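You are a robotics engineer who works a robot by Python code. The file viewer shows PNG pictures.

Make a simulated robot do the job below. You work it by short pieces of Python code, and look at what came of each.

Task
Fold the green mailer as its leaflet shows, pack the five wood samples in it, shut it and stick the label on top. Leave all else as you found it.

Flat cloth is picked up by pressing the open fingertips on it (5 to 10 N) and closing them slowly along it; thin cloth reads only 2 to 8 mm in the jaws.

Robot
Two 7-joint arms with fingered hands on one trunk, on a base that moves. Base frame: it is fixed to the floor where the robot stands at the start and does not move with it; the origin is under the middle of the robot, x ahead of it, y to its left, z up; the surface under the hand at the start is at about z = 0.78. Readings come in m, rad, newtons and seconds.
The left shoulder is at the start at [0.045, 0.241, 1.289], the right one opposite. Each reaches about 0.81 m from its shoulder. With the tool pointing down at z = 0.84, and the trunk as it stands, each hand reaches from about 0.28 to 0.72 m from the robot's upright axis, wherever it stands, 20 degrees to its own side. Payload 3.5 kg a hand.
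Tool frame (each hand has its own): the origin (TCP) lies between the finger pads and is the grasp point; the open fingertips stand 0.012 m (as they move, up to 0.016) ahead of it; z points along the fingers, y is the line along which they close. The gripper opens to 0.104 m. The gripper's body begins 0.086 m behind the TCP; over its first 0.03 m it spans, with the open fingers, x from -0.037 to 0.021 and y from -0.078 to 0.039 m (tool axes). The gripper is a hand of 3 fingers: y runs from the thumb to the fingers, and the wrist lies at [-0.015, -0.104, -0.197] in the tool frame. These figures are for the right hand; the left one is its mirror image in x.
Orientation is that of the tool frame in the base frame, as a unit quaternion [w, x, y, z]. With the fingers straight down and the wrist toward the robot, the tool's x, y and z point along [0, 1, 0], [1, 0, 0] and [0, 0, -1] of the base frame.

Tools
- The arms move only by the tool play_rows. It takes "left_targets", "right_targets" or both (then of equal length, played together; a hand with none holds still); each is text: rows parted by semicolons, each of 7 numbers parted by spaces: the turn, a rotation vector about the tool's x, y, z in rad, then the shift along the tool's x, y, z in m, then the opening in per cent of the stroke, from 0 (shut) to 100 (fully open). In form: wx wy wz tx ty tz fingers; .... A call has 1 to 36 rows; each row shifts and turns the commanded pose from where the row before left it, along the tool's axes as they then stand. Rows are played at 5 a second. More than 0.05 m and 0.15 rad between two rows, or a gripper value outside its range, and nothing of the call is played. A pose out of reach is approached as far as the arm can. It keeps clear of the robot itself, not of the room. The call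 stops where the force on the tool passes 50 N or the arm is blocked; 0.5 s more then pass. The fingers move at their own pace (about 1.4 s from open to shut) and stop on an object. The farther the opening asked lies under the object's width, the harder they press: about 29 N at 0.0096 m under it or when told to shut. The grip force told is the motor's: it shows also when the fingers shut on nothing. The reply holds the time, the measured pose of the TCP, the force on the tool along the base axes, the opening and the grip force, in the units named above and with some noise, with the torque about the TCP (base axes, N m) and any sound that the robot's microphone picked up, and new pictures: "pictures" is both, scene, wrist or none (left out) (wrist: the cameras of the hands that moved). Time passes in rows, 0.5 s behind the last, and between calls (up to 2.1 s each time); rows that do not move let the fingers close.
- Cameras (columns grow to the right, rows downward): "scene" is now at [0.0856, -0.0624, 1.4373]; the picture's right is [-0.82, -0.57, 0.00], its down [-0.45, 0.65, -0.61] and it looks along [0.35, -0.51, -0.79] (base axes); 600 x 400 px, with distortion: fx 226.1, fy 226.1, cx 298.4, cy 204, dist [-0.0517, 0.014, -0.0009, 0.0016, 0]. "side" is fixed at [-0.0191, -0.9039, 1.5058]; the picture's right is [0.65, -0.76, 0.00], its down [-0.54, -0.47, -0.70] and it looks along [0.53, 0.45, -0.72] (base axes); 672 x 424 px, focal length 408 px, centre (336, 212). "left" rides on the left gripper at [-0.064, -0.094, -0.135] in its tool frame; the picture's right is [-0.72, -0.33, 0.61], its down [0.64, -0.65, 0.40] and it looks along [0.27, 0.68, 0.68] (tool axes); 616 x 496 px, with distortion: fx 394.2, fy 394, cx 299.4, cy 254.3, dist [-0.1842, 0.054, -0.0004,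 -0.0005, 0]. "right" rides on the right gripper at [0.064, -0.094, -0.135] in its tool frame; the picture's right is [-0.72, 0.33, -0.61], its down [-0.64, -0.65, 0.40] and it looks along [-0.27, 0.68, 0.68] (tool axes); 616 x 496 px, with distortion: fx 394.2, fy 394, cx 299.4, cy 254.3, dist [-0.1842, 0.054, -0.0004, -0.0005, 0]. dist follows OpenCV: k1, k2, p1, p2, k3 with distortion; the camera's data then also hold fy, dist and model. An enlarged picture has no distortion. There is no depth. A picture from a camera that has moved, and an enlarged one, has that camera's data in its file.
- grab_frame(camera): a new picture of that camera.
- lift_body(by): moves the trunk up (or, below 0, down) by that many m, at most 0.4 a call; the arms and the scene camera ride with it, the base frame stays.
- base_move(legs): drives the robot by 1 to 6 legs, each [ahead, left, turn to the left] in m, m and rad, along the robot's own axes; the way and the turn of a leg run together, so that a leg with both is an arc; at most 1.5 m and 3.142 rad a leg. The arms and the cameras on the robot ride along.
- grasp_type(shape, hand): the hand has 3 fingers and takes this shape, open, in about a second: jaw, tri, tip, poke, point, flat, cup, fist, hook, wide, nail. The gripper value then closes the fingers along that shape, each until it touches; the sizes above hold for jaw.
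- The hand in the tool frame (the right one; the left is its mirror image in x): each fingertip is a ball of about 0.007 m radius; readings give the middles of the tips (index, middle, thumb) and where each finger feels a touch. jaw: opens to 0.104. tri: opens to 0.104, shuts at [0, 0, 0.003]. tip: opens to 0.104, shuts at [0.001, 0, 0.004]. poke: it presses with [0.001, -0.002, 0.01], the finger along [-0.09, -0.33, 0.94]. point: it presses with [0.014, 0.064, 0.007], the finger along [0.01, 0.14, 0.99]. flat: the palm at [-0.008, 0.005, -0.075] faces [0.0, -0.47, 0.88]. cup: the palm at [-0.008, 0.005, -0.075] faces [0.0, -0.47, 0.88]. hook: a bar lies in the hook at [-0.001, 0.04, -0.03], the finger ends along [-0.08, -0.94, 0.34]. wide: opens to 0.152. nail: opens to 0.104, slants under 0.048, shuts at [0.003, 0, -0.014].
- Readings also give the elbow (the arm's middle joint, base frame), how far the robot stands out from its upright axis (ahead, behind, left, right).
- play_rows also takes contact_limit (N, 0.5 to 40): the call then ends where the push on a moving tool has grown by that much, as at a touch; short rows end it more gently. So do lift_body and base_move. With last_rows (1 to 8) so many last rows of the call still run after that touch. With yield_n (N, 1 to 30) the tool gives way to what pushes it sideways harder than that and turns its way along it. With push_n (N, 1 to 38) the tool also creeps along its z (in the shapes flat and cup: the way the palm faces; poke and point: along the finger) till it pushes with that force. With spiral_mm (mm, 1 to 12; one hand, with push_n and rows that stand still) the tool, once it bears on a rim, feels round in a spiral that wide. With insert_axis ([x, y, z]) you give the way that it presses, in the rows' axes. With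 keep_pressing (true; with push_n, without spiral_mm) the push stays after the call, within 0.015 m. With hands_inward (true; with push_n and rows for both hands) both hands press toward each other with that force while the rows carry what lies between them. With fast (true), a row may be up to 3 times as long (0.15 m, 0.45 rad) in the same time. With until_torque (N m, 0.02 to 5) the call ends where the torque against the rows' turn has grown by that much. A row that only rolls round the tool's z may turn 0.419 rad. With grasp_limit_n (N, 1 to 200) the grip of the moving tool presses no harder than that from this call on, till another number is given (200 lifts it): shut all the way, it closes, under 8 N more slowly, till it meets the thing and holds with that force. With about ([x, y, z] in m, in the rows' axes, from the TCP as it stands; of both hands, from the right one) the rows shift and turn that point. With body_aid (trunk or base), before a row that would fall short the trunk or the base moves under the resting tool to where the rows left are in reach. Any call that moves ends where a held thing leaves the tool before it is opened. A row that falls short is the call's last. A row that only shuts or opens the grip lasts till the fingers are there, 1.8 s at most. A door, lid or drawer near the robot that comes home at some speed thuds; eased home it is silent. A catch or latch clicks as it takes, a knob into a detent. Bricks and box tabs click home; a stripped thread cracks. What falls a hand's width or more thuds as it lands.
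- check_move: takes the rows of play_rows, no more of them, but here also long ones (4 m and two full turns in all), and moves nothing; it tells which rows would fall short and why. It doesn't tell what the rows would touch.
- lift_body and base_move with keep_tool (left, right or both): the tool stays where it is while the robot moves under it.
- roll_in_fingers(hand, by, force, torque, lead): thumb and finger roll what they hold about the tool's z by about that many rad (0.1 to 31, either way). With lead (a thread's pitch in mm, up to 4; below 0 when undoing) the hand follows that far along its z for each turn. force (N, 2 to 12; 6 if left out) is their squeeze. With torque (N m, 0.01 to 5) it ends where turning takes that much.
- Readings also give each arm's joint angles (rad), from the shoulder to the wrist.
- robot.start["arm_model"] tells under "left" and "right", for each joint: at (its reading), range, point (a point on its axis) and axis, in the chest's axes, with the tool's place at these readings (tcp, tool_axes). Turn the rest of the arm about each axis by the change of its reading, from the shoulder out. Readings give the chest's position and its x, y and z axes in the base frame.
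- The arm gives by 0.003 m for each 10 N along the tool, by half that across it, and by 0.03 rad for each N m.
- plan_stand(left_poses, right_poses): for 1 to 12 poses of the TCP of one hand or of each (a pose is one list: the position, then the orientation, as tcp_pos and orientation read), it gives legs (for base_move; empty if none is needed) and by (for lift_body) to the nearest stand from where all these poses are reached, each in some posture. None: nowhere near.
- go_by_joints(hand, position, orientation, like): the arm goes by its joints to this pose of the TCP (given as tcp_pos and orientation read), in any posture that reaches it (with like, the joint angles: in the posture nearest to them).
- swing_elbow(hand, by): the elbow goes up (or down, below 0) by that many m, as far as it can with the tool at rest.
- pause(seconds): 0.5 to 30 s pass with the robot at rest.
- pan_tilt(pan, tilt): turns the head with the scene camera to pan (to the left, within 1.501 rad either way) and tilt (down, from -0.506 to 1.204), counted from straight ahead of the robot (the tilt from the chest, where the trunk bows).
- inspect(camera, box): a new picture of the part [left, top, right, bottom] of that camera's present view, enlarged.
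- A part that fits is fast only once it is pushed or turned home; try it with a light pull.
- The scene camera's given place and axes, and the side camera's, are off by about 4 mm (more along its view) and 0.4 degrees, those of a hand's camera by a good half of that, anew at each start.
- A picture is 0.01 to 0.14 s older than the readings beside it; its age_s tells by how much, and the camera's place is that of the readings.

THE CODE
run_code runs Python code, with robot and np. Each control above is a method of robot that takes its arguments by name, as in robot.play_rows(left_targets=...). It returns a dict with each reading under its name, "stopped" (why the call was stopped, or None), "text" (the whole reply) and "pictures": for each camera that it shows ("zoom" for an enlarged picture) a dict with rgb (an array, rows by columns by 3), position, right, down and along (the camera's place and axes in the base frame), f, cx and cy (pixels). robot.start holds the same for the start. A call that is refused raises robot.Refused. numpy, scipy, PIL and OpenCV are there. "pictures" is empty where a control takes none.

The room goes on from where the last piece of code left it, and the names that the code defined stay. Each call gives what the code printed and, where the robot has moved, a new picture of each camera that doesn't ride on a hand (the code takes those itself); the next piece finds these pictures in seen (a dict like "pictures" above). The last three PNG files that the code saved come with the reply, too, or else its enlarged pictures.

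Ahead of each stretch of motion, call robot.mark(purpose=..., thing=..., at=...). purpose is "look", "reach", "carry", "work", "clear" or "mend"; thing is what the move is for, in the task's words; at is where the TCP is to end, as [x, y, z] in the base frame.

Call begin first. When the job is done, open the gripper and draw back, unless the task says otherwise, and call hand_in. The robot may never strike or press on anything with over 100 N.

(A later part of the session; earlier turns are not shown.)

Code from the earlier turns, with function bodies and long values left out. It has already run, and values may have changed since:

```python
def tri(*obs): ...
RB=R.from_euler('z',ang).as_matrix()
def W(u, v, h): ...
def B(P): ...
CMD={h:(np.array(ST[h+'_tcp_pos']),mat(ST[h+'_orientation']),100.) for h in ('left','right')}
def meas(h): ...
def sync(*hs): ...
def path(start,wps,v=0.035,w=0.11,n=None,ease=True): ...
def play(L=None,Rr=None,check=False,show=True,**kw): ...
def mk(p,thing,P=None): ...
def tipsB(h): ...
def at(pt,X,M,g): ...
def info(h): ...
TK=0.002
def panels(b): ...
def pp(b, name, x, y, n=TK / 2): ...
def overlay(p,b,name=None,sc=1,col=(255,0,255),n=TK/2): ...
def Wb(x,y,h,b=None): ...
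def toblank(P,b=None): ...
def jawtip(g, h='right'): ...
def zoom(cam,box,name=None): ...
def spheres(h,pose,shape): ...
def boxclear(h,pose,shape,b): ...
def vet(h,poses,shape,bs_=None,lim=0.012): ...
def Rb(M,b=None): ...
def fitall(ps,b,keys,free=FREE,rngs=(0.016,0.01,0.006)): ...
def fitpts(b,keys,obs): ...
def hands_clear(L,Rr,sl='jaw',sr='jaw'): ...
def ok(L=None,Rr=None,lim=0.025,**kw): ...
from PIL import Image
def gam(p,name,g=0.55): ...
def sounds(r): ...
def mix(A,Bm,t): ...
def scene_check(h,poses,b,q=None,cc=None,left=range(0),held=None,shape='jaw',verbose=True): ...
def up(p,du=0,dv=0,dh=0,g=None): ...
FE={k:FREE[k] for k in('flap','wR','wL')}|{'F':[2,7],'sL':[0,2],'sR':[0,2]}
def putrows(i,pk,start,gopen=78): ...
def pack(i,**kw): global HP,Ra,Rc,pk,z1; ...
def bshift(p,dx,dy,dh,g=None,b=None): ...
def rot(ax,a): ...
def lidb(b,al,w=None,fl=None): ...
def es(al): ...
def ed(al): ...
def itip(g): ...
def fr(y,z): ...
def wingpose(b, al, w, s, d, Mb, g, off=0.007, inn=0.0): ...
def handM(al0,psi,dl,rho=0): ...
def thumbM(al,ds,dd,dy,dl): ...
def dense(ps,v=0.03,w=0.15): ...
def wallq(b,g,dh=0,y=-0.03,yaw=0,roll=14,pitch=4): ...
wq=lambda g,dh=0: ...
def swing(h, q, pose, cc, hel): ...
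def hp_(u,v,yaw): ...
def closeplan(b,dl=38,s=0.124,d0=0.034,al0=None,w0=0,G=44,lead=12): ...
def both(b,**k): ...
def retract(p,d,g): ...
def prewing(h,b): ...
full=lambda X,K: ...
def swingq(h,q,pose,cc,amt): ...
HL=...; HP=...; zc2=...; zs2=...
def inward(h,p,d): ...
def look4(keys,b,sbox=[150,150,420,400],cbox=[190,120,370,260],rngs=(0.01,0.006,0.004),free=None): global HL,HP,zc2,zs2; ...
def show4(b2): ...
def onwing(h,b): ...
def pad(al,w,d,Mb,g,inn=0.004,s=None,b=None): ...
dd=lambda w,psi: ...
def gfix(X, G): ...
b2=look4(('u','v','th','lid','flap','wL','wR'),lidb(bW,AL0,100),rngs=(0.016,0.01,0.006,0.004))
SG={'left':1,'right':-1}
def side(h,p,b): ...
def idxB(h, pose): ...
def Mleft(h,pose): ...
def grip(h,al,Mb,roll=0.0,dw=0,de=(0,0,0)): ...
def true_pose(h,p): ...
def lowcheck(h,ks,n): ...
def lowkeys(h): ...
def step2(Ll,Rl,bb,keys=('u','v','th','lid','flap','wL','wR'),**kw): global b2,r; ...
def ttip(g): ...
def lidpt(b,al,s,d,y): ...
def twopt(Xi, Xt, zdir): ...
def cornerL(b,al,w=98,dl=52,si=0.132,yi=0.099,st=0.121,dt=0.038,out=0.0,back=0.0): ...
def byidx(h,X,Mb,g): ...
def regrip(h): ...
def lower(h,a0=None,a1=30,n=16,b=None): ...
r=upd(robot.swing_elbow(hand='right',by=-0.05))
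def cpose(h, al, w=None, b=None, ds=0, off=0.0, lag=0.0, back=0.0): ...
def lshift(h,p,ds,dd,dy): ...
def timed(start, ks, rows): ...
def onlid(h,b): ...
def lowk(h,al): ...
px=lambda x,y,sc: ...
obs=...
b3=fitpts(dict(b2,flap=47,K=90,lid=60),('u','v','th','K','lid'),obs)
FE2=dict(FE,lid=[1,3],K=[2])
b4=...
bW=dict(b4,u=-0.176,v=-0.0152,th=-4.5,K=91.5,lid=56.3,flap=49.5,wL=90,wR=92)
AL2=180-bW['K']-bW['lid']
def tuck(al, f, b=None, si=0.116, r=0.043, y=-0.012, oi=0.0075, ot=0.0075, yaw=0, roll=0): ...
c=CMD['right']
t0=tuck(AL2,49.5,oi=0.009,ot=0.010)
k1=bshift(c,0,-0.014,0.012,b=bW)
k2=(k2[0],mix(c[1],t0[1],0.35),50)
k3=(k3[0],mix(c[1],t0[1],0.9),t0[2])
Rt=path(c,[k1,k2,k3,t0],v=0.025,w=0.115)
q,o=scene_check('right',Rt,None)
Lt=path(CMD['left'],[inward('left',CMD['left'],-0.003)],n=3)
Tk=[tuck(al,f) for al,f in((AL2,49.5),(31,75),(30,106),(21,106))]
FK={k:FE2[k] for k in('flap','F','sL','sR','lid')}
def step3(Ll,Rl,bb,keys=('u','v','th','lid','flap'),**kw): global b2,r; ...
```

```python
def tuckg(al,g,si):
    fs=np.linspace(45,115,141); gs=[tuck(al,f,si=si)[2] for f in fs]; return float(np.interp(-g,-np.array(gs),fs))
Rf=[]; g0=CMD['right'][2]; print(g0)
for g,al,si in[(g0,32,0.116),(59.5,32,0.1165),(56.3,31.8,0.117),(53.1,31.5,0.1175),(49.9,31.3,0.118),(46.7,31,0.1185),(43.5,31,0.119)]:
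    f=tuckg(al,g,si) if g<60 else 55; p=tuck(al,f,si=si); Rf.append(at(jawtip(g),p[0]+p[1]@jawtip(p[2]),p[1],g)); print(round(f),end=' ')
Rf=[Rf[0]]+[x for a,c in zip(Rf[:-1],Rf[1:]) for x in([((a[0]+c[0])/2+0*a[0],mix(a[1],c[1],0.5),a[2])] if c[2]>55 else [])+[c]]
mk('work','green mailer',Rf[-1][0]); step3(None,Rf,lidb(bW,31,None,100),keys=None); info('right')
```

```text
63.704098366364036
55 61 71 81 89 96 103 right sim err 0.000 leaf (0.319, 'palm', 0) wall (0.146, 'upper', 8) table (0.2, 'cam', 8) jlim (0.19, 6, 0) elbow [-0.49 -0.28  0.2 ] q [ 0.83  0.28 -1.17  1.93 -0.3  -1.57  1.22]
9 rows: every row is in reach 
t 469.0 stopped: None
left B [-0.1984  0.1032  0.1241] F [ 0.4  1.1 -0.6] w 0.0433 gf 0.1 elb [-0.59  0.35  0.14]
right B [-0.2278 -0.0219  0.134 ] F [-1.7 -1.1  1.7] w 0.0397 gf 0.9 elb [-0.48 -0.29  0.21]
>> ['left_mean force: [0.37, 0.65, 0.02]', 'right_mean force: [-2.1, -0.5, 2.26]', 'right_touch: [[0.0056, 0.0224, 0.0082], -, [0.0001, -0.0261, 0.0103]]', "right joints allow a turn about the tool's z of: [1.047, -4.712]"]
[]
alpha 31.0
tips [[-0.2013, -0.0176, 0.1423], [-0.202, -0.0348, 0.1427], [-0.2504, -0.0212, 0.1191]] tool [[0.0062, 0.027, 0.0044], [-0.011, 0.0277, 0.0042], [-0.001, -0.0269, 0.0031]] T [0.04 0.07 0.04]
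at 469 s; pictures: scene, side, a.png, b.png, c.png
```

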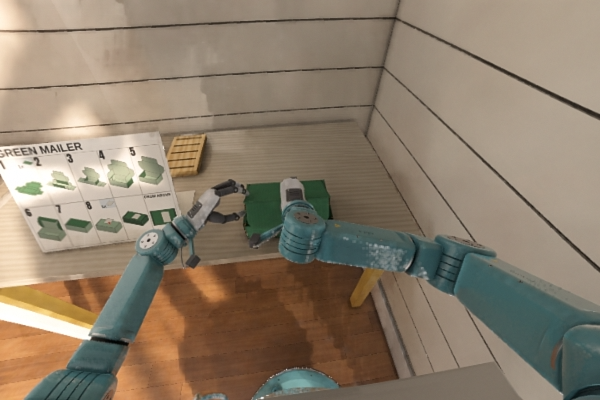

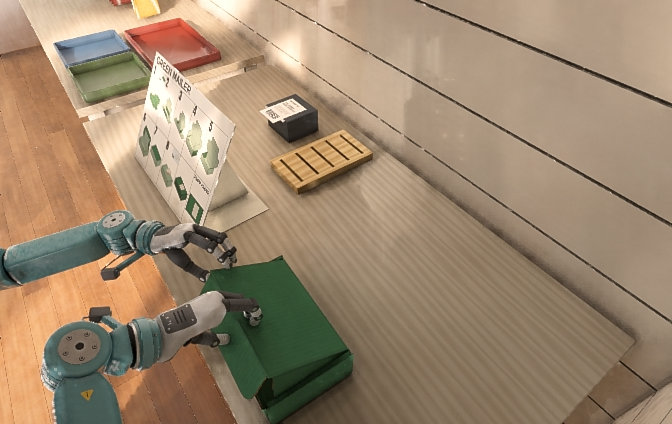

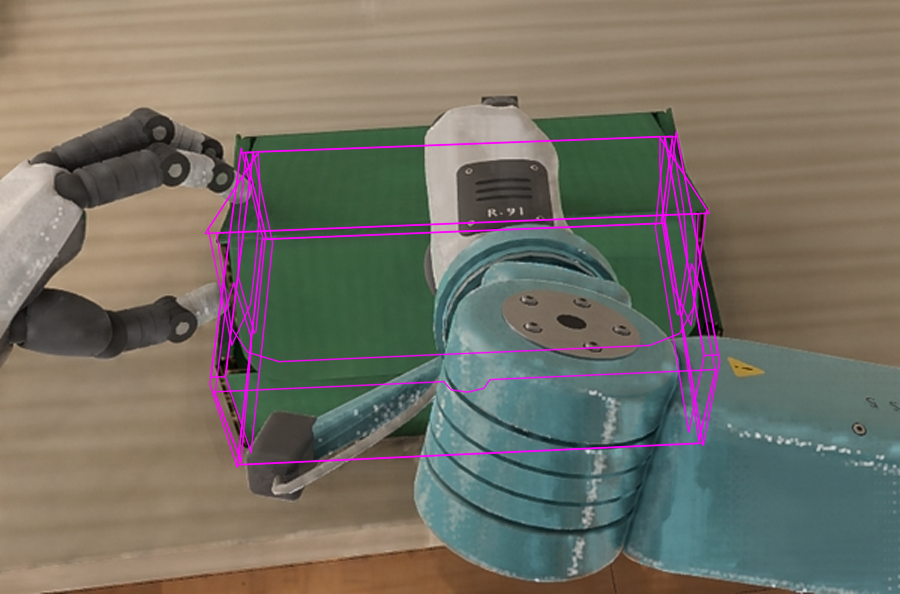

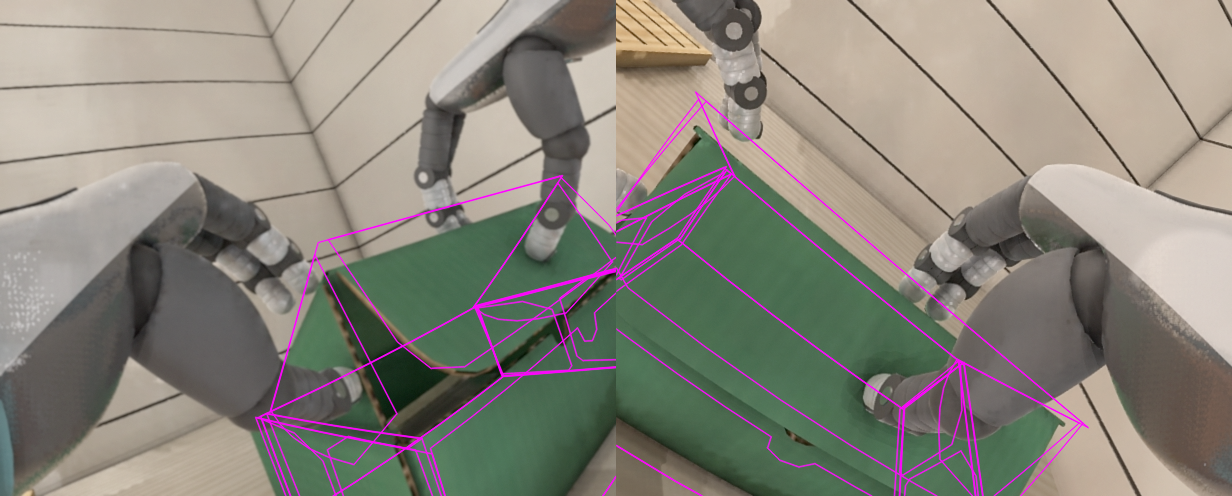

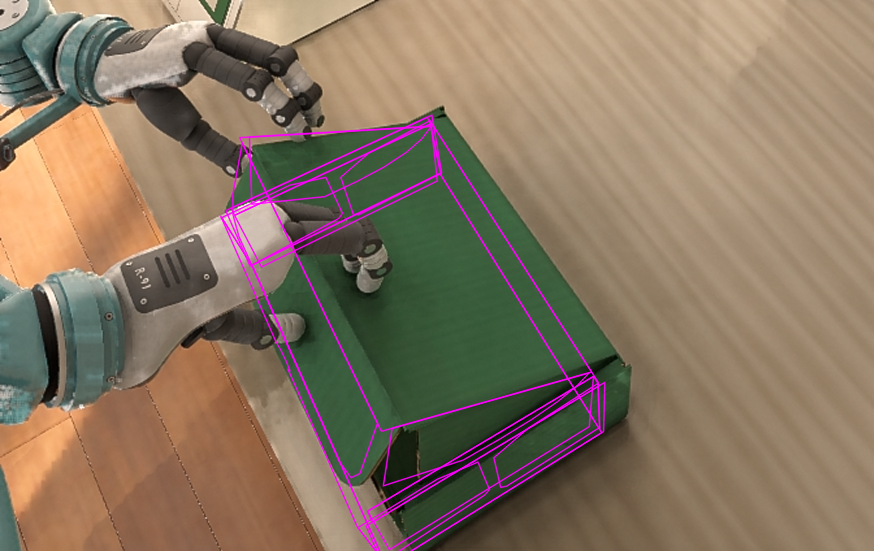

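```python
obs=[(HL,('lid',0.3087,0.113),(328,272)),(zs2,('lid',0.3087,0.113),px(251,146,1.3)),(zs2,('lid',0.3087,-0.113),px(402,427,1.3)),(zs2,('K',0.155,-0.1205),px(620,357,1.3)),(zs2,('K',0.155,0.1205),px(438,107,1.3)),(zc2,('F',-0.155,0.1205),px(222,375,1.5)),(zs2,('F',-0.079,-0.1205),px(410,556,1.3)),(zs2,('K',0.079,-0.123),px(628,418,1.3))]
b3=fitpts(dict(bW,u=-0.157,flap=80,K=90,lid=63),('u','v','th','K','lid'),obs[:6]+obs[7:])
b4=fitall([zs2,zc2,HP,HL],b3,('u','v','th','K','lid','flap'),free=FK,rngs=(0.008,0.005,0.004,0.003)); show4(b4); print(180-b4['K']-b4['lid'],'tip',pp(dict(b4,u=0,v=0,th=0),'flap',0.378,0).round(4))
def onflap(h,b):
    H=np.linalg.inv(panels(b)['flap'][0]); return np.array([((H@np.r_[t,1])[:3]-[0.3087,0,0]) for t in tipsB(h)]).round(4)
print(onlid('right',b4).tolist(),onflap('right',b4)[2],onlid('left',b4).tolist())
```

```text
{'u': -0.1611, 'v': -0.0155, 'th': -2.3646, 'K': 91.5672, 'lid': 62.6111} 4.4
{'u': -0.1574, 'v': -0.0175, 'th': -2.7254, 'K': 91.7564, 'lid': 61.4224, 'flap': 74.5871} n 81 rms mm 0.7
26.82128985203459 tip [-0.1071  0.      0.095 ]
[[0.137, 0.0022, -0.003], [0.1371, 0.0194, -0.0034], [0.1701, 0.0081, 0.0398]] [ 0.0418 -0.0081 -0.0045] [[0.1311, 0.105, -0.0112], [0.1168, 0.1156, -0.0125], [0.1331, 0.1244, 0.0436]]
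at 469 s; pictures: a.png, b.png, c.png
```

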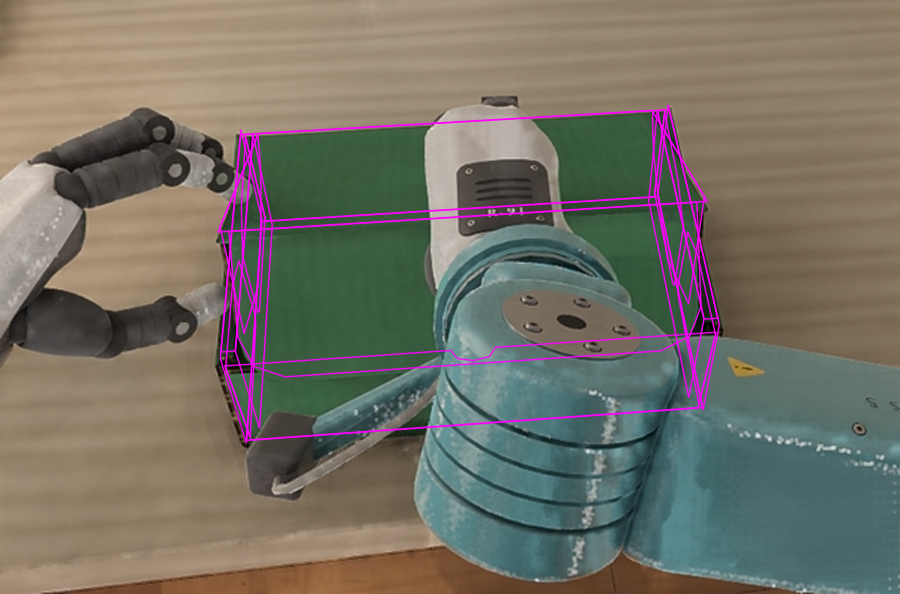

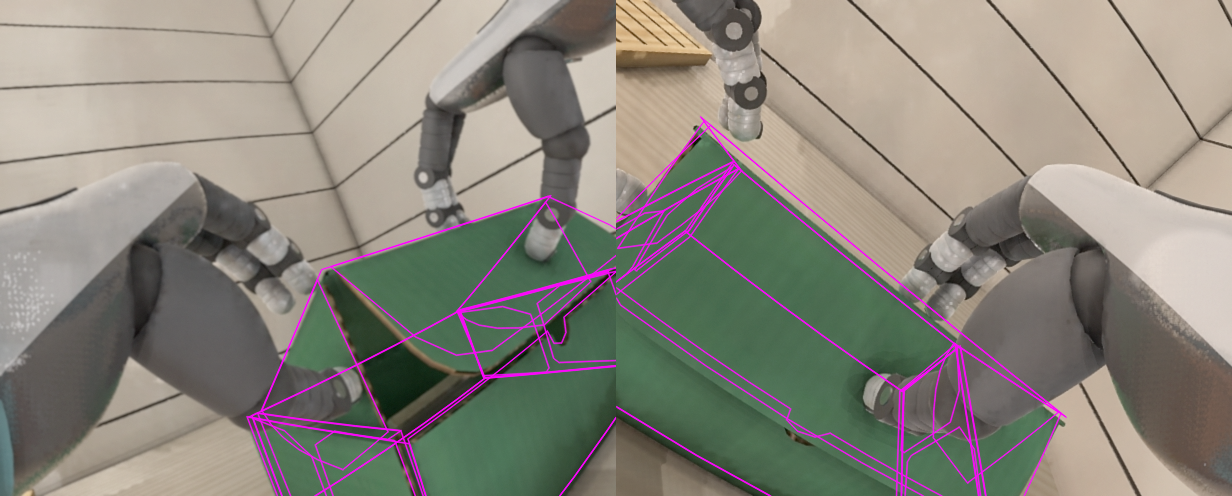

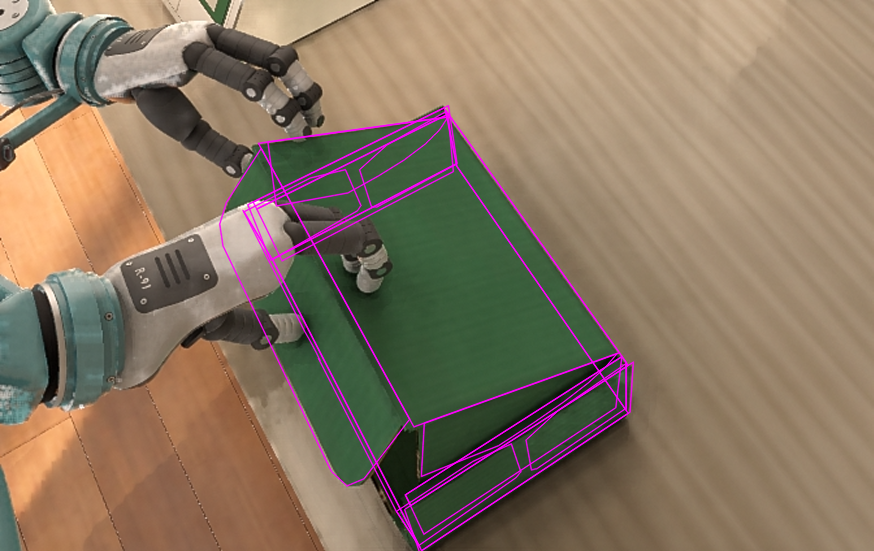

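```python
obs2=[(HL,('flap',0.378,0.088),(472,375)),(HL,('flap',0.358,0.108),(412,342)),(HL,('lid',0.3087,0.113),(327,270)),(zs2,('lid',0.3087,0.113),px(251,146,1.3)),(zs2,('lid',0.3087,-0.113),px(402,427,1.3)),(zs2,('flap',0.372,-0.102),px(352,485,1.3))]
b5=fitpts(b4,('lid','flap','u'),obs2)
b5=fitall([zs2,zc2,HP,HL],b5,('u','v','th','K','lid','flap'),free=FK,rngs=(0.003,0.003)); print(180-b5['K']-b5['lid'],'tip',pp(dict(b5,u=0,v=0,th=0),'flap',0.378,0).round(4)); print(onlid('right',b5).tolist(),onflap('right',b5)[2])
za=zoom('left',[230,250,530,496]); zb=zoom('scene',[232,175,268,245]); zc=zoom('side',[190,245,300,315])
G_=lambda im:(255*(im/255.)**0.7).astype(np.uint8)
Image.fromarray(G_(np.hstack([za['rgb'],overlay(za,b5)]))).save('a.png'); Image.fromarray(G_(np.hstack([zb['rgb'][:,170:430],overlay(zb,b5)[:,170:430]]))).resize((1040,792)).save('b.png'); Image.fromarray(G_(np.vstack([zc['rgb'],overlay(zc,b5)]))).save('c.png')
```

```text
{'lid': 60.7788, 'flap': 87.6407, 'u': -0.1618} 8.3
{'u': -0.1622, 'v': -0.0179, 'th': -3.3149, 'K': 92.5411, 'lid': 63.8928, 'flap': 77.0839} n 22 rms mm 0.83
23.566172075217608 tip [-0.1065  0.      0.0827]
[[0.1313, 0.002, -0.0131], [0.1312, 0.0192, -0.0136], [0.1667, 0.0084, 0.0277]] [ 0.029  -0.0084 -0.0057]
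at 469 s; pictures: a.png, b.png, c.png
```

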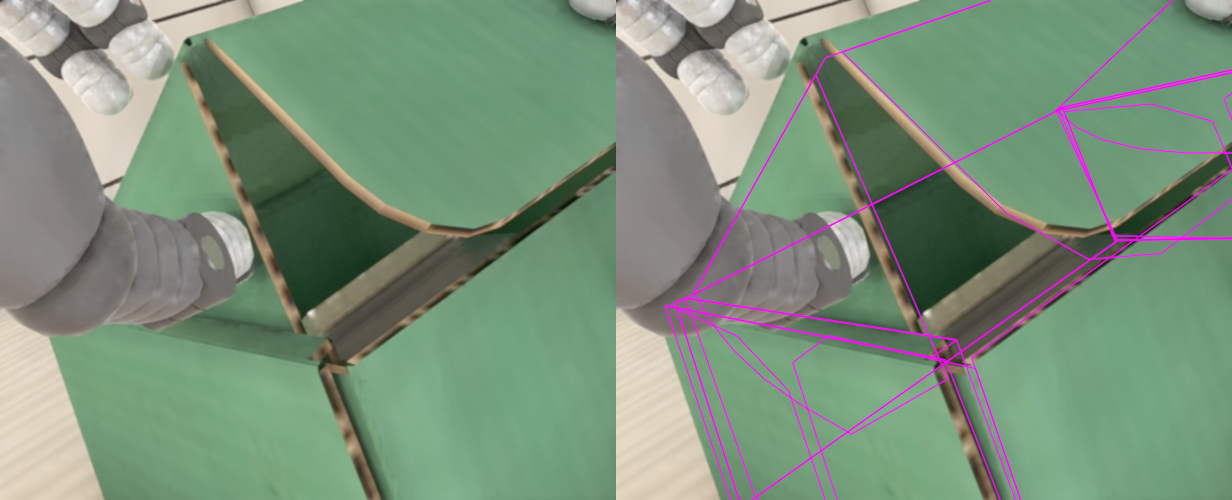

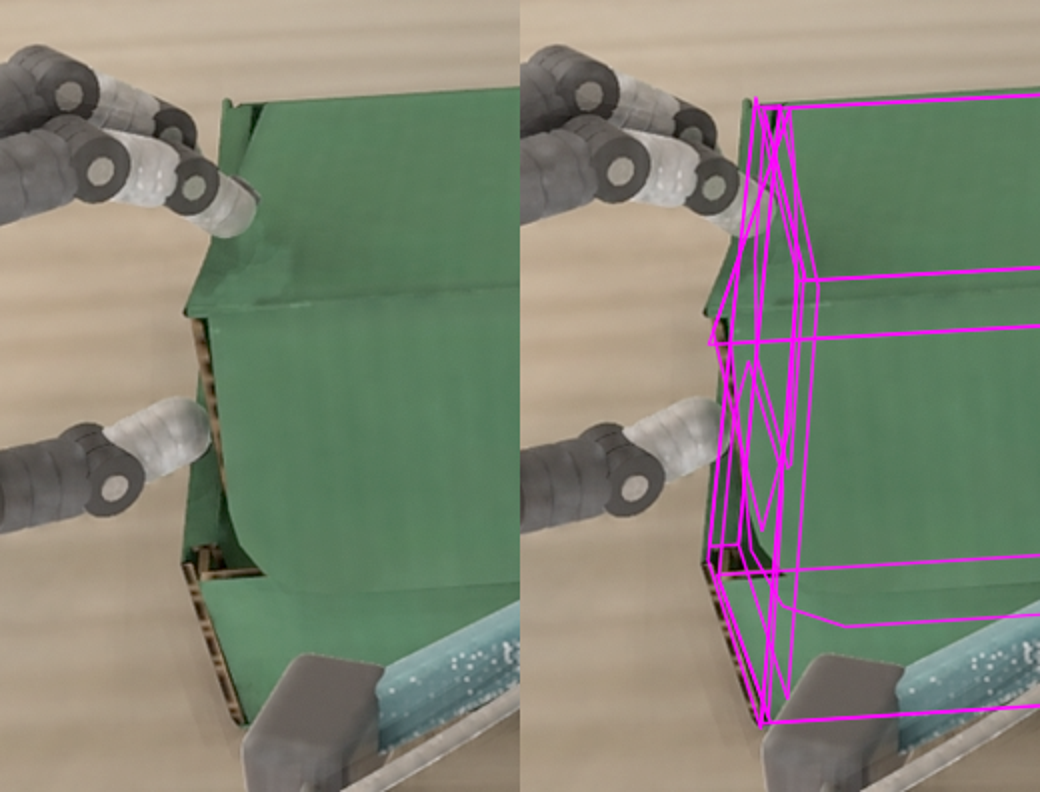

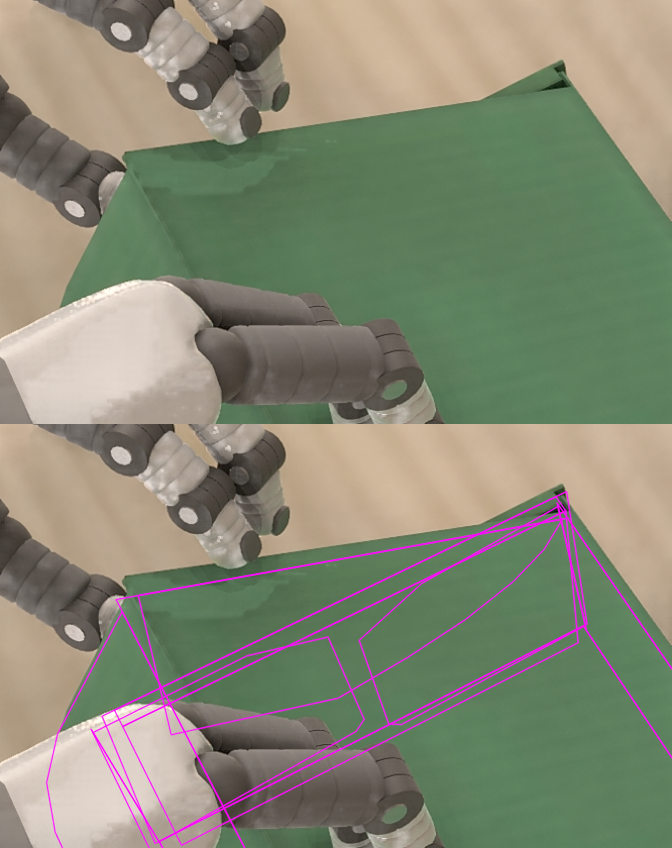

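```python
zbp=lambda x,y:(zb,170+(x+0.5)/2-0.5,(y+0.5)/2-0.5)
pts={'lid corner':((za,188,41),zbp(188,313),(zc,125,154)),'wall front outer':((za,321,368),zbp(183,563)),'wall rear outer':(zbp(225,100),(zc,560,62)),'front wall corner':((za,347,372),zbp(203,580)),'flap corner':((za,470,236),zbp(290,592)),'ear top':((za,328,341),zbp(220,548))}
for k,o in pts.items():
    X,e=tri(*o); print(k,B(X).round(4),toblank(X,b4).round(4),np.round(e,1))
obs3=[(za,('lid',0.3087,0.113),(188,41)),(zb,('lid',0.3087,0.113),zbp(188,313)[1:]),(zc,('lid',0.3087,0.113),(125,154)),(zs2,('lid',0.3087,-0.113),px(402,427,1.3)),(zs2,('K',0.155,-0.1205),px(620,357,1.3)),(zb,('K',0.155,0.1205),zbp(238,104)[1:]),
      (za,('F',-0.155,0.1205),(347,372)),(zb,('F',-0.155,0.1205),zbp(203,580)[1:]),(za,('flap',0.378,0.088),(470,236)),(za,('flap',0.358,0.108),(383,207)),(zs2,('flap',0.372,-0.102),px(352,485,1.3)),(zs2,('K',0.079,-0.123),px(628,418,1.3))]
b5=fitpts(b4,('u','v','th','K','lid','flap','F'),obs3); print(180-b5['K']-b5['lid'],'tip',pp(dict(b5,u=0,v=0,th=0),'flap',0.378,0).round(4)); print(onlid('right',b5).tolist(),onflap('right',b5)[2])
for k,o in pts.items(): print(k,toblank(tri(*o)[0],b5).round(4))
show4(b5)
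```

```text
lid corner [-0.2161  0.0986  0.144 ] [-0.0641  0.1132  0.144 ] [1.4 1.8 2.4]
wall front outer [-0.235   0.1112  0.076 ] [-0.0836  0.1249  0.076 ] [3.  1.2]
wall rear outer [-0.0753  0.1033  0.0769] [0.0763 0.1245 0.0769] [0.3 0.2]
front wall corner [-0.2378  0.1072  0.0732] [-0.0862  0.1208  0.0732] [7.7 2.8]
flap corner [-0.2562  0.0836  0.0889] [-0.1034  0.0963  0.0889] [4.2 1.5]
ear top [-0.2308  0.1029  0.0763] [-0.079   0.1168  0.0763] [8.4 3.2]
{'u': -0.1534, 'v': -0.0173, 'th': -2.8761, 'K': 97.4662, 'lid': 56.4526, 'flap': 85.1882, 'F': 80.2561} 31.4
26.081277264853334 tip [-0.1045  0.      0.0845]
[[0.134, 0.0027, -0.0068], [0.134, 0.0199, -0.0073], [0.1677, 0.0088, 0.0355]] [ 0.0355 -0.0088 -0.0101]
lid corner [-0.0684  0.1126  0.144 ]
wall front outer [-0.0879  0.1242  0.076 ]
wall rear outer [0.072  0.1243 0.0769]
front wall corner [-0.0905  0.1201  0.0732]
flap corner [-0.1077  0.0956  0.0889]
ear top [-0.0833  0.1162  0.0763]
at 469 s; pictures: a.png, b.png, c.png
```

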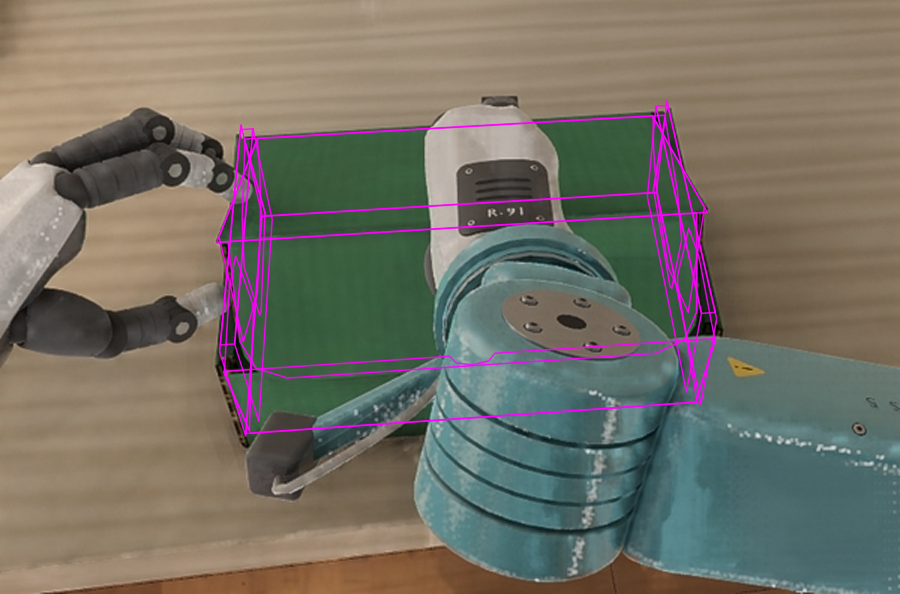

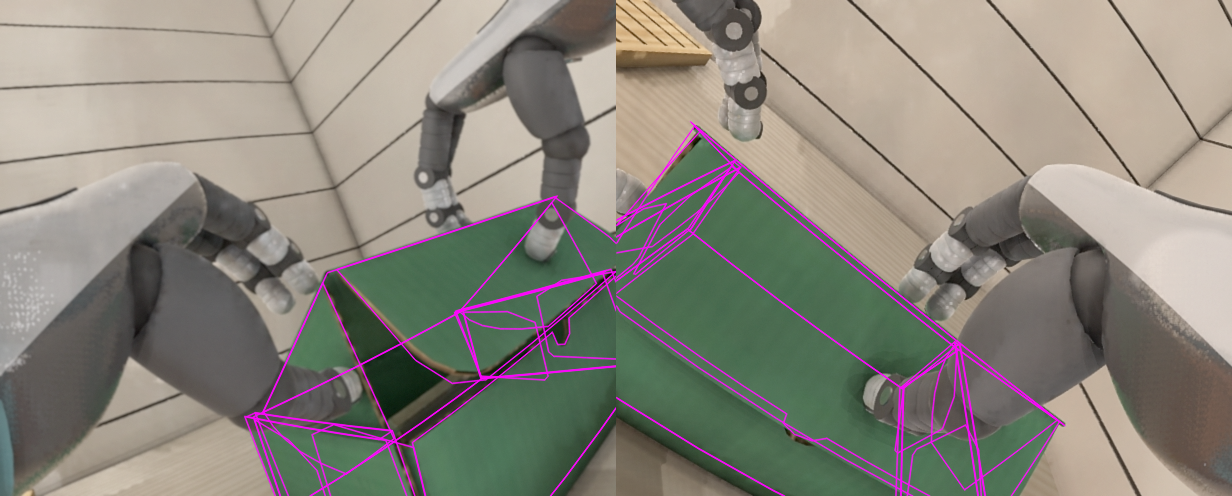

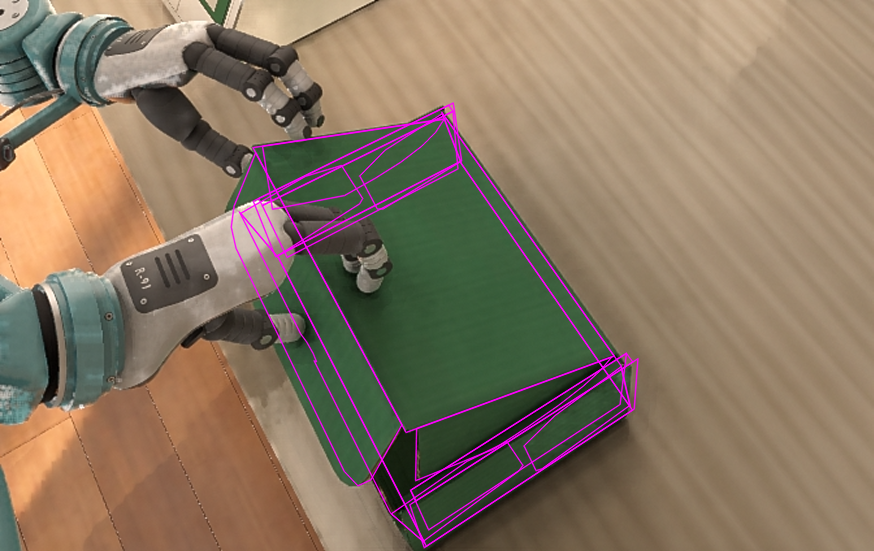

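```python
bW=dict(bW,u=-0.1613,v=-0.017,th=-2.83,K=90.6,lid=180-90.6-25.7,flap=82,F=86.5,wL=89,wR=89)
print(onlid('right',bW).tolist(),onflap('right',bW)[2],[toblank(W(*t),bW).round(4).tolist() for t in tipsB('left')])
GL=CMD['left'][2]
def pinp(x,psi,dl,rho,dh=0.0,dy=0.0,g=None):
    g=g or GL; return at(itip(g),Wb(x,0.1215+dy,0.078+0.007+dh,bW),Rb(RB@handM(90,psi,dl,rho),bW),g)
c=CMD['left']
for x,psi,dl,rho in[(-0.015,-18,50,-35),(-0.015,-18,55,-28),(-0.015,-18,42,-30),(-0.015,-18,36,-22),(-0.015,-18,62,-35)]:
    p=pinp(x,psi,dl,rho); X=path(c,[inward('left',up(c,dh=0.002),-0.02),pinp(x,psi,dl,rho,0.014,0.008),p],v=0.018,w=0.1)
    print(x,psi,dl,rho,len(X),{k:v for k,v in boxclear('left',p,'jaw',bW).items() if v[0]<0.012}); C,rad,nm=spheres('left',p,'jaw'); print('   mid',toblank(W(*C[nm.index('middletip')]),bW).round(4),'thumb',toblank(W(*C[nm.index('thumbtip')]),bW).round(4),'load',(p[1].T@[0,0,1]).round(2)); scene_check('left',X,None)
```

```text
[[0.1348, 0.0026, -0.0066], [0.1348, 0.0198, -0.007], [0.1687, 0.0086, 0.0355]] [ 0.0362 -0.0086 -0.0091] [[-0.0311, 0.1046, 0.147], [-0.0178, 0.1153, 0.1417], [-0.0577, 0.124, 0.099]]
-0.015 -18 50 -35 9 {'eFL': (0.0074, 'indextip'), 'wL': (-0.0008, 'indextip'), 'sL': (-0.0005, 'indextip'), 'pL': (-0.0007, 'indextip'), 'iL': (0.0009, 'indextip')}
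   mid [-0.0054  0.1337  0.0781] thumb [-0.0569  0.1443  0.0518] load [-0.39  0.55 -0.74]
  {'leaf': (0.104, 'cuff', 8), 'box': (9,), 'wall': (0.554, 'middle', 6), 'rack': (0.299, 'middle', 6), 'table': (0.044, 'thumbtip', 8), 'jl': (0.73, 2, 0), 'err': (-0.0001, 0), 'step': (-0.19, 5)} q [ 0.56  0.58 -0.67  1.5   1.63 -0.39 -0.56] elb [-0.56  0.41  0.19]
-0.015 -18 55 -28 11 {'lid': (0.0113, 'index'), 'eFL': (0.0074, 'indextip'), 'wL': (-0.0007, 'indextip'), 'sL': (-0.0006, 'indextip'), 'pL': (-0.0007, 'indextip'), 'iL': (0.0009, 'indextip')}
   mid [-0.0066  0.1346  0.0782] thumb [-0.0608  0.1445  0.0576] load [-0.39  0.45 -0.81]
  {'leaf': (0.112, 'cuff', 1), 'box': (9,), 'wall': (0.554, 'middle', 8), 'rack': (0.299, 'middle', 8), 'table': (0.05, 'thumbtip', 10), 'jl': (0.73, 2, 0), 'err': (-0.0002, 1), 'step': (-0.27, 6)} q [ 0.64  0.64 -0.78  1.58  1.2  -0.4  -0.01] elb [-0.55  0.42  0.2 ]
-0.015 -18 42 -30 10 {'eFL': (0.0074, 'indextip'), 'wL': (-0.0008, 'indextip'), 'sL': (-0.0005, 'indextip'), 'pL': (-0.0007, 'indextip'), 'iL': (0.0009, 'indextip')}
   mid [-0.0056  0.1321  0.0756] thumb [-0.0594  0.1438  0.0549] load [-0.54  0.48 -0.69]
  {'leaf': (0.085, 'cuff', 9), 'box': (9,), 'wall': (0.549, 'middle', 7), 'rack': (0.291, 'middle', 7), 'table': (0.047, 'thumbtip', 9), 'jl': (0.73, 2, 0), 'err': (0,), 'step': (-0.15, 3)} q [ 0.59  0.53 -0.6   1.37  1.82 -0.58 -0.64] elb [-0.55  0.4   0.19]
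-0.015 -18 36 -22 12 {'eFL': (0.0046, 'middletip'), 'eKL': (0.0115, 'middletip'), 'wL': (-0.0008, 'indextip'), 'sL': (-0.0007, 'middletip'), 'pL': (-0.0007, 'indextip'), 'iL': (0.0009, 'indextip')}
   mid [-0.007   0.1308  0.0732] thumb [-0.0631  0.1434  0.0609] load [-0.68  0.36 -0.64]
  {'leaf': (0.071, 'cuff', 10), 'box': (9,), 'wall': (0.543, 'middle', 9), 'rack': (0.279, 'middle', 10), 'table': (0.053, 'thumbtip', 11), 'jl': (0.73, 2, 0), 'err': (0,), 'step': (-0.14, 3)} q [ 0.67  0.51 -0.63  1.25  1.9  -0.72 -0.54] elb [-0.53  0.39  0.2 ]
-0.015 -18 62 -35 10 {'lid': (0.0094, 'index'), 'eFL': (0.0074, 'indextip'), 'wL': (-0.0007, 'indextip'), 'sL': (-0.0006, 'indextip'), 'pL': (-0.0007, 'indextip'), 'iL': (0.0009, 'indextip')}
   mid [-0.0065  0.1356  0.0809] thumb [-0.0574  0.1448  0.0529] load [-0.23  0.55 -0.81]
  {'leaf': (0.112, 'cuff', 1), 'box': (9,), 'wall': (0.558, 'middle', 7), 'rack': (0.303, 'middletip', 7), 'table': (0.045, 'thumbtip', 9), 'jl': (0.73, 2, 0), 'err': (-0.0002, 8), 'step': (-0.4, 5)} q [ 0.45  0.51 -0.57  1.67  0.85 -0.43 -0.02] elb [-0.58  0.39  0.17]
at 469 s; pictures: none, as the robot has not moved
```

```python
PA=(-0.015,-16,48,-35)
X=path(c,[inward('left',up(c,dh=0.002),-0.021),pinp(*PA,0.020,0.006),pinp(*PA,0.004,0.0005)],v=0.017,w=0.1); vet('left',X[1:],'jaw',bW,lim=0.003)
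if ok(X,None):
    mk('reach','green mailer',pinp(*PA)[0]); r=play(X,None); print([toblank(W(*t),bW).round(4).tolist() for t in tipsB('left')])
    if not r['stopped']:
        CMD['left']=X[-1]; P_=[pinp(*PA,0.004-0.003*k,0.0) for k in range(1,8)]
        mk('work','green mailer',pinp(*PA)[0]); r=play(P_,None,contact_limit=10); sounds(r); print([toblank(W(*t),bW).round(4).tolist() for t in tipsB('left')]); info('left')
        look4(None,bW,sbox=[160,215,400,424],cbox=[215,160,355,265])
```

```text
vet left {'wL': (-0.0002, 'indextip', 7)}
left sim err 0.000 leaf (0.101, 'wrist', 8) wall (0.573, 'palm', 6) table (0.074, 'fore', 0) jlim (0.73, 2, 0) elbow [-0.56  0.41  0.18] q [ 0.54  0.56 -0.64  1.49  1.69 -0.4  -0.6 ]
9 rows: every row is in reach 
t 471.2 stopped: None
left B [-0.1862  0.1206  0.0729] F [-0.3  1.1 -0.3] w 0.0435 gf 0.1 elb [-0.56  0.41  0.19]
right B [-0.2277 -0.0219  0.1337] F [-1.3 -1.2  2.8] w 0.041 gf 0.5 elb [-0.48 -0.29  0.22]
>> ['left_touch: [[-0.0093, 0.0302, 0.0115], -, -]', 'right_touch: [[0.0058, 0.0209, 0.0083], -, [0.0013, -0.0279, 0.0107]]', "left joints allow a turn about the tool's z of: [1.571, 0.0]"]
[[-0.0119, 0.1213, 0.0883], [-0.002, 0.1338, 0.0806], [-0.054, 0.1427, 0.0555]]
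t 472.4 stopped: stopped in row 4 (right hand): the held thing left the tool; the commanded pose is now the measured one
left B [-0.1864  0.1215  0.069 ] F [-0.3  1.7  0. ] w 0.0441 gf 0.1 elb [-0.56  0.4   0.18]
right B [-0.2276 -0.0221  0.1338] F [-1.3 -1.8  1.8] w 0.0449 gf 0.0 elb [-0.48 -0.29  0.22]
>> ['left_touch: [[-0.0084, 0.0305, 0.0121], -, -]', 'right_touch: [-, -, [0.0018, -0.0311, 0.0108]]', "left joints allow a turn about the tool's z of: [1.396, 0.0]", 'stopped in row 4 (right hand): the held thing left the tool; the commanded pose is now the measured one']
[]
[[-0.0108, 0.1227, 0.085], [-0.0022, 0.1348, 0.0767], [-0.0544, 0.1435, 0.0516]]
tips [[-0.166, 0.1061, 0.085], [-0.1568, 0.1177, 0.0767], [-0.2085, 0.129, 0.0516]] tool [[-0.0055, 0.0294, 0.0037], [0.0114, 0.0283, 0.0043], [-0.0002, -0.029, 0.002]] T [-0.01  0.05  0.03]
at 472 s; pictures: scene, side, a.png, b.png, c.png
```

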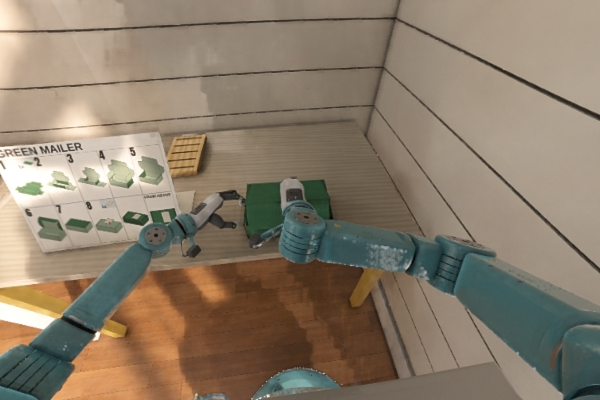

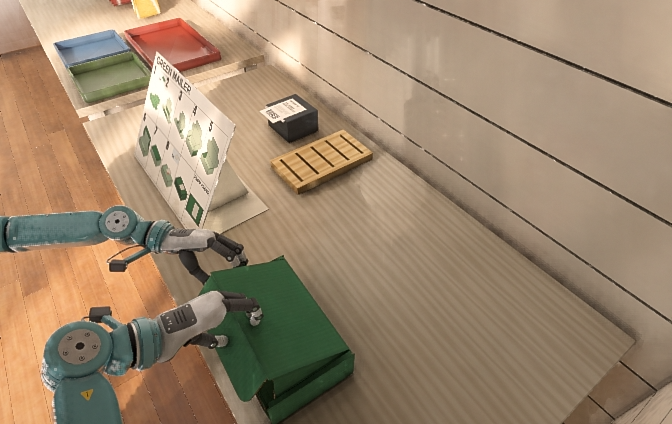

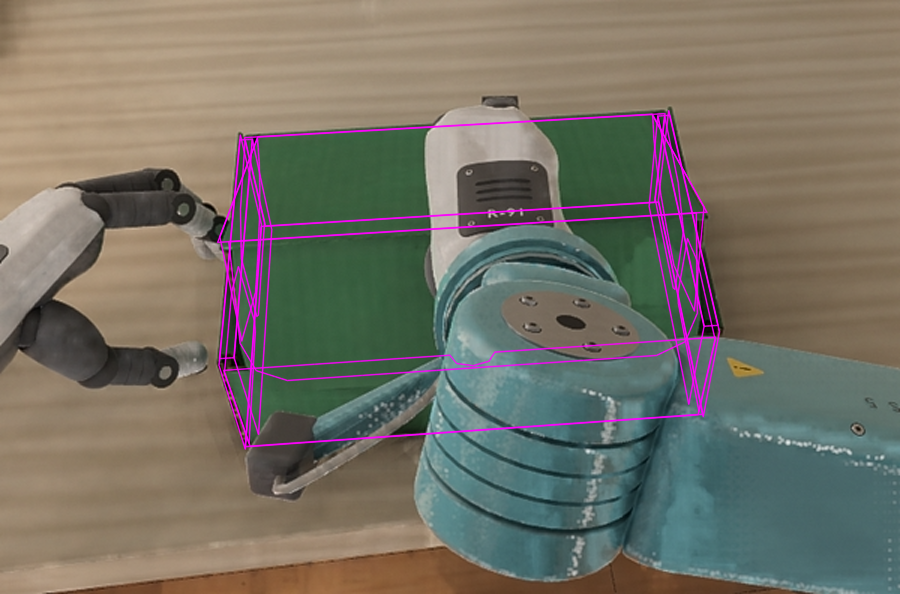

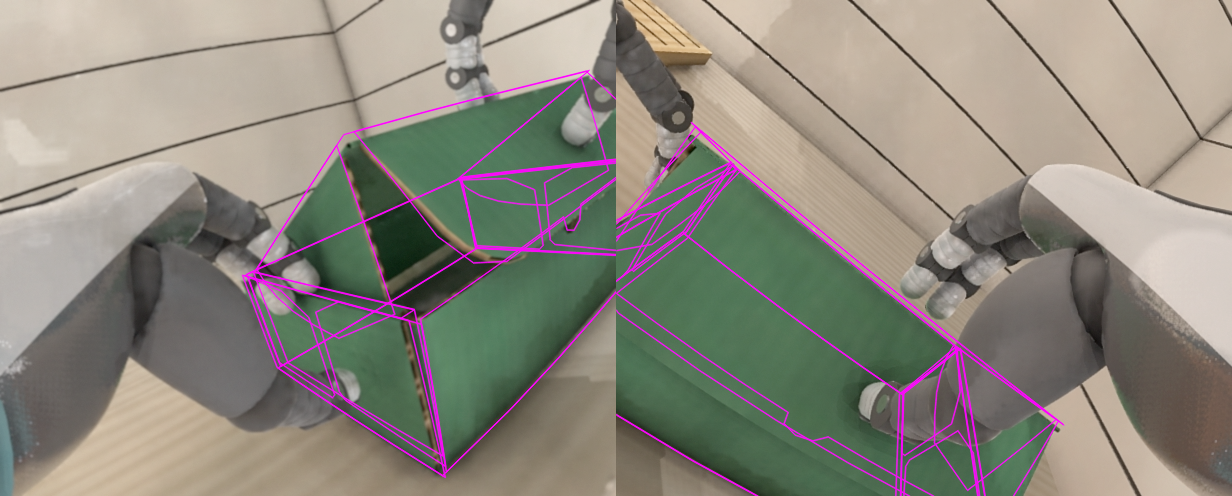

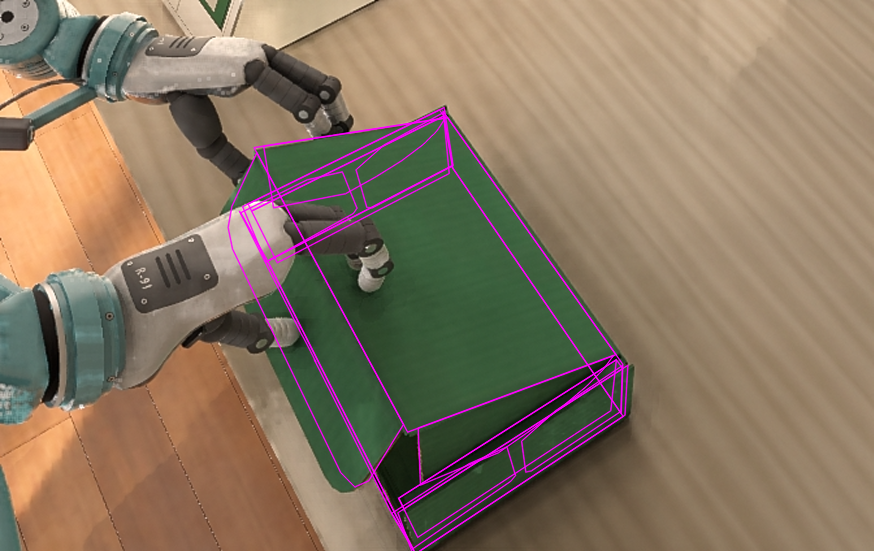

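```python
sync('right'); CMD['left']=meas('left')+(GL,)
P_=[pinp(*PA,0.0-0.003*k,-0.0015) for k in range(0,7)]
mk('work','green mailer',pinp(*PA)[0]); r=play(P_,None,contact_limit=10); sounds(r); print([toblank(W(*t),bW).round(4).tolist() for t in tipsB('left')]); info('left')
look4(None,bW,sbox=[160,215,400,424],cbox=[215,160,355,265]); za=zoom('left',[200,120,560,410]); gam(za,'c.png',0.7)
```

```text
t 474.2 stopped: stopped in row 6 (left hand): the force on the tool changed by as much as was asked; the commanded pose now lies on the row's line, as far along as the tool got
left B [-0.1888  0.119   0.0682] F [0.6 2.2 4. ] w 0.044 gf 0.1 elb [-0.56  0.4   0.18]
right B [-0.2283 -0.022   0.1343] F [-2.  -0.3  1.6] w 0.0432 gf 0.0 elb [-0.48 -0.29  0.22]
>> ['left_touch: [[-0.0041, 0.03, 0.0111], [0.0069, 0.0266, 0.0123], -]', 'right_touch: [-, -, [0.0019, -0.0321, 0.0112]]', "left joints allow a turn about the tool's z of: [1.571, 0.0]", "stopped in row 6 (left hand): the force on the tool changed by as much as was asked; the commanded pose now lies on the row's line, as far along as the tool got"]
[]
[[-0.0145, 0.1195, 0.0837], [-0.0051, 0.1327, 0.0761], [-0.0564, 0.1407, 0.0505]]
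tips [[-0.1699, 0.1031, 0.0837], [-0.1598, 0.1158, 0.0761], [-0.2107, 0.1263, 0.0505]] tool [[-0.0064, 0.0281, 0.0045], [0.0115, 0.0277, 0.004], [-0.0002, -0.029, 0.002]] T [-0.08 -0.07  0.05]
at 474 s; pictures: scene, side, a.png, b.png, c.png
```

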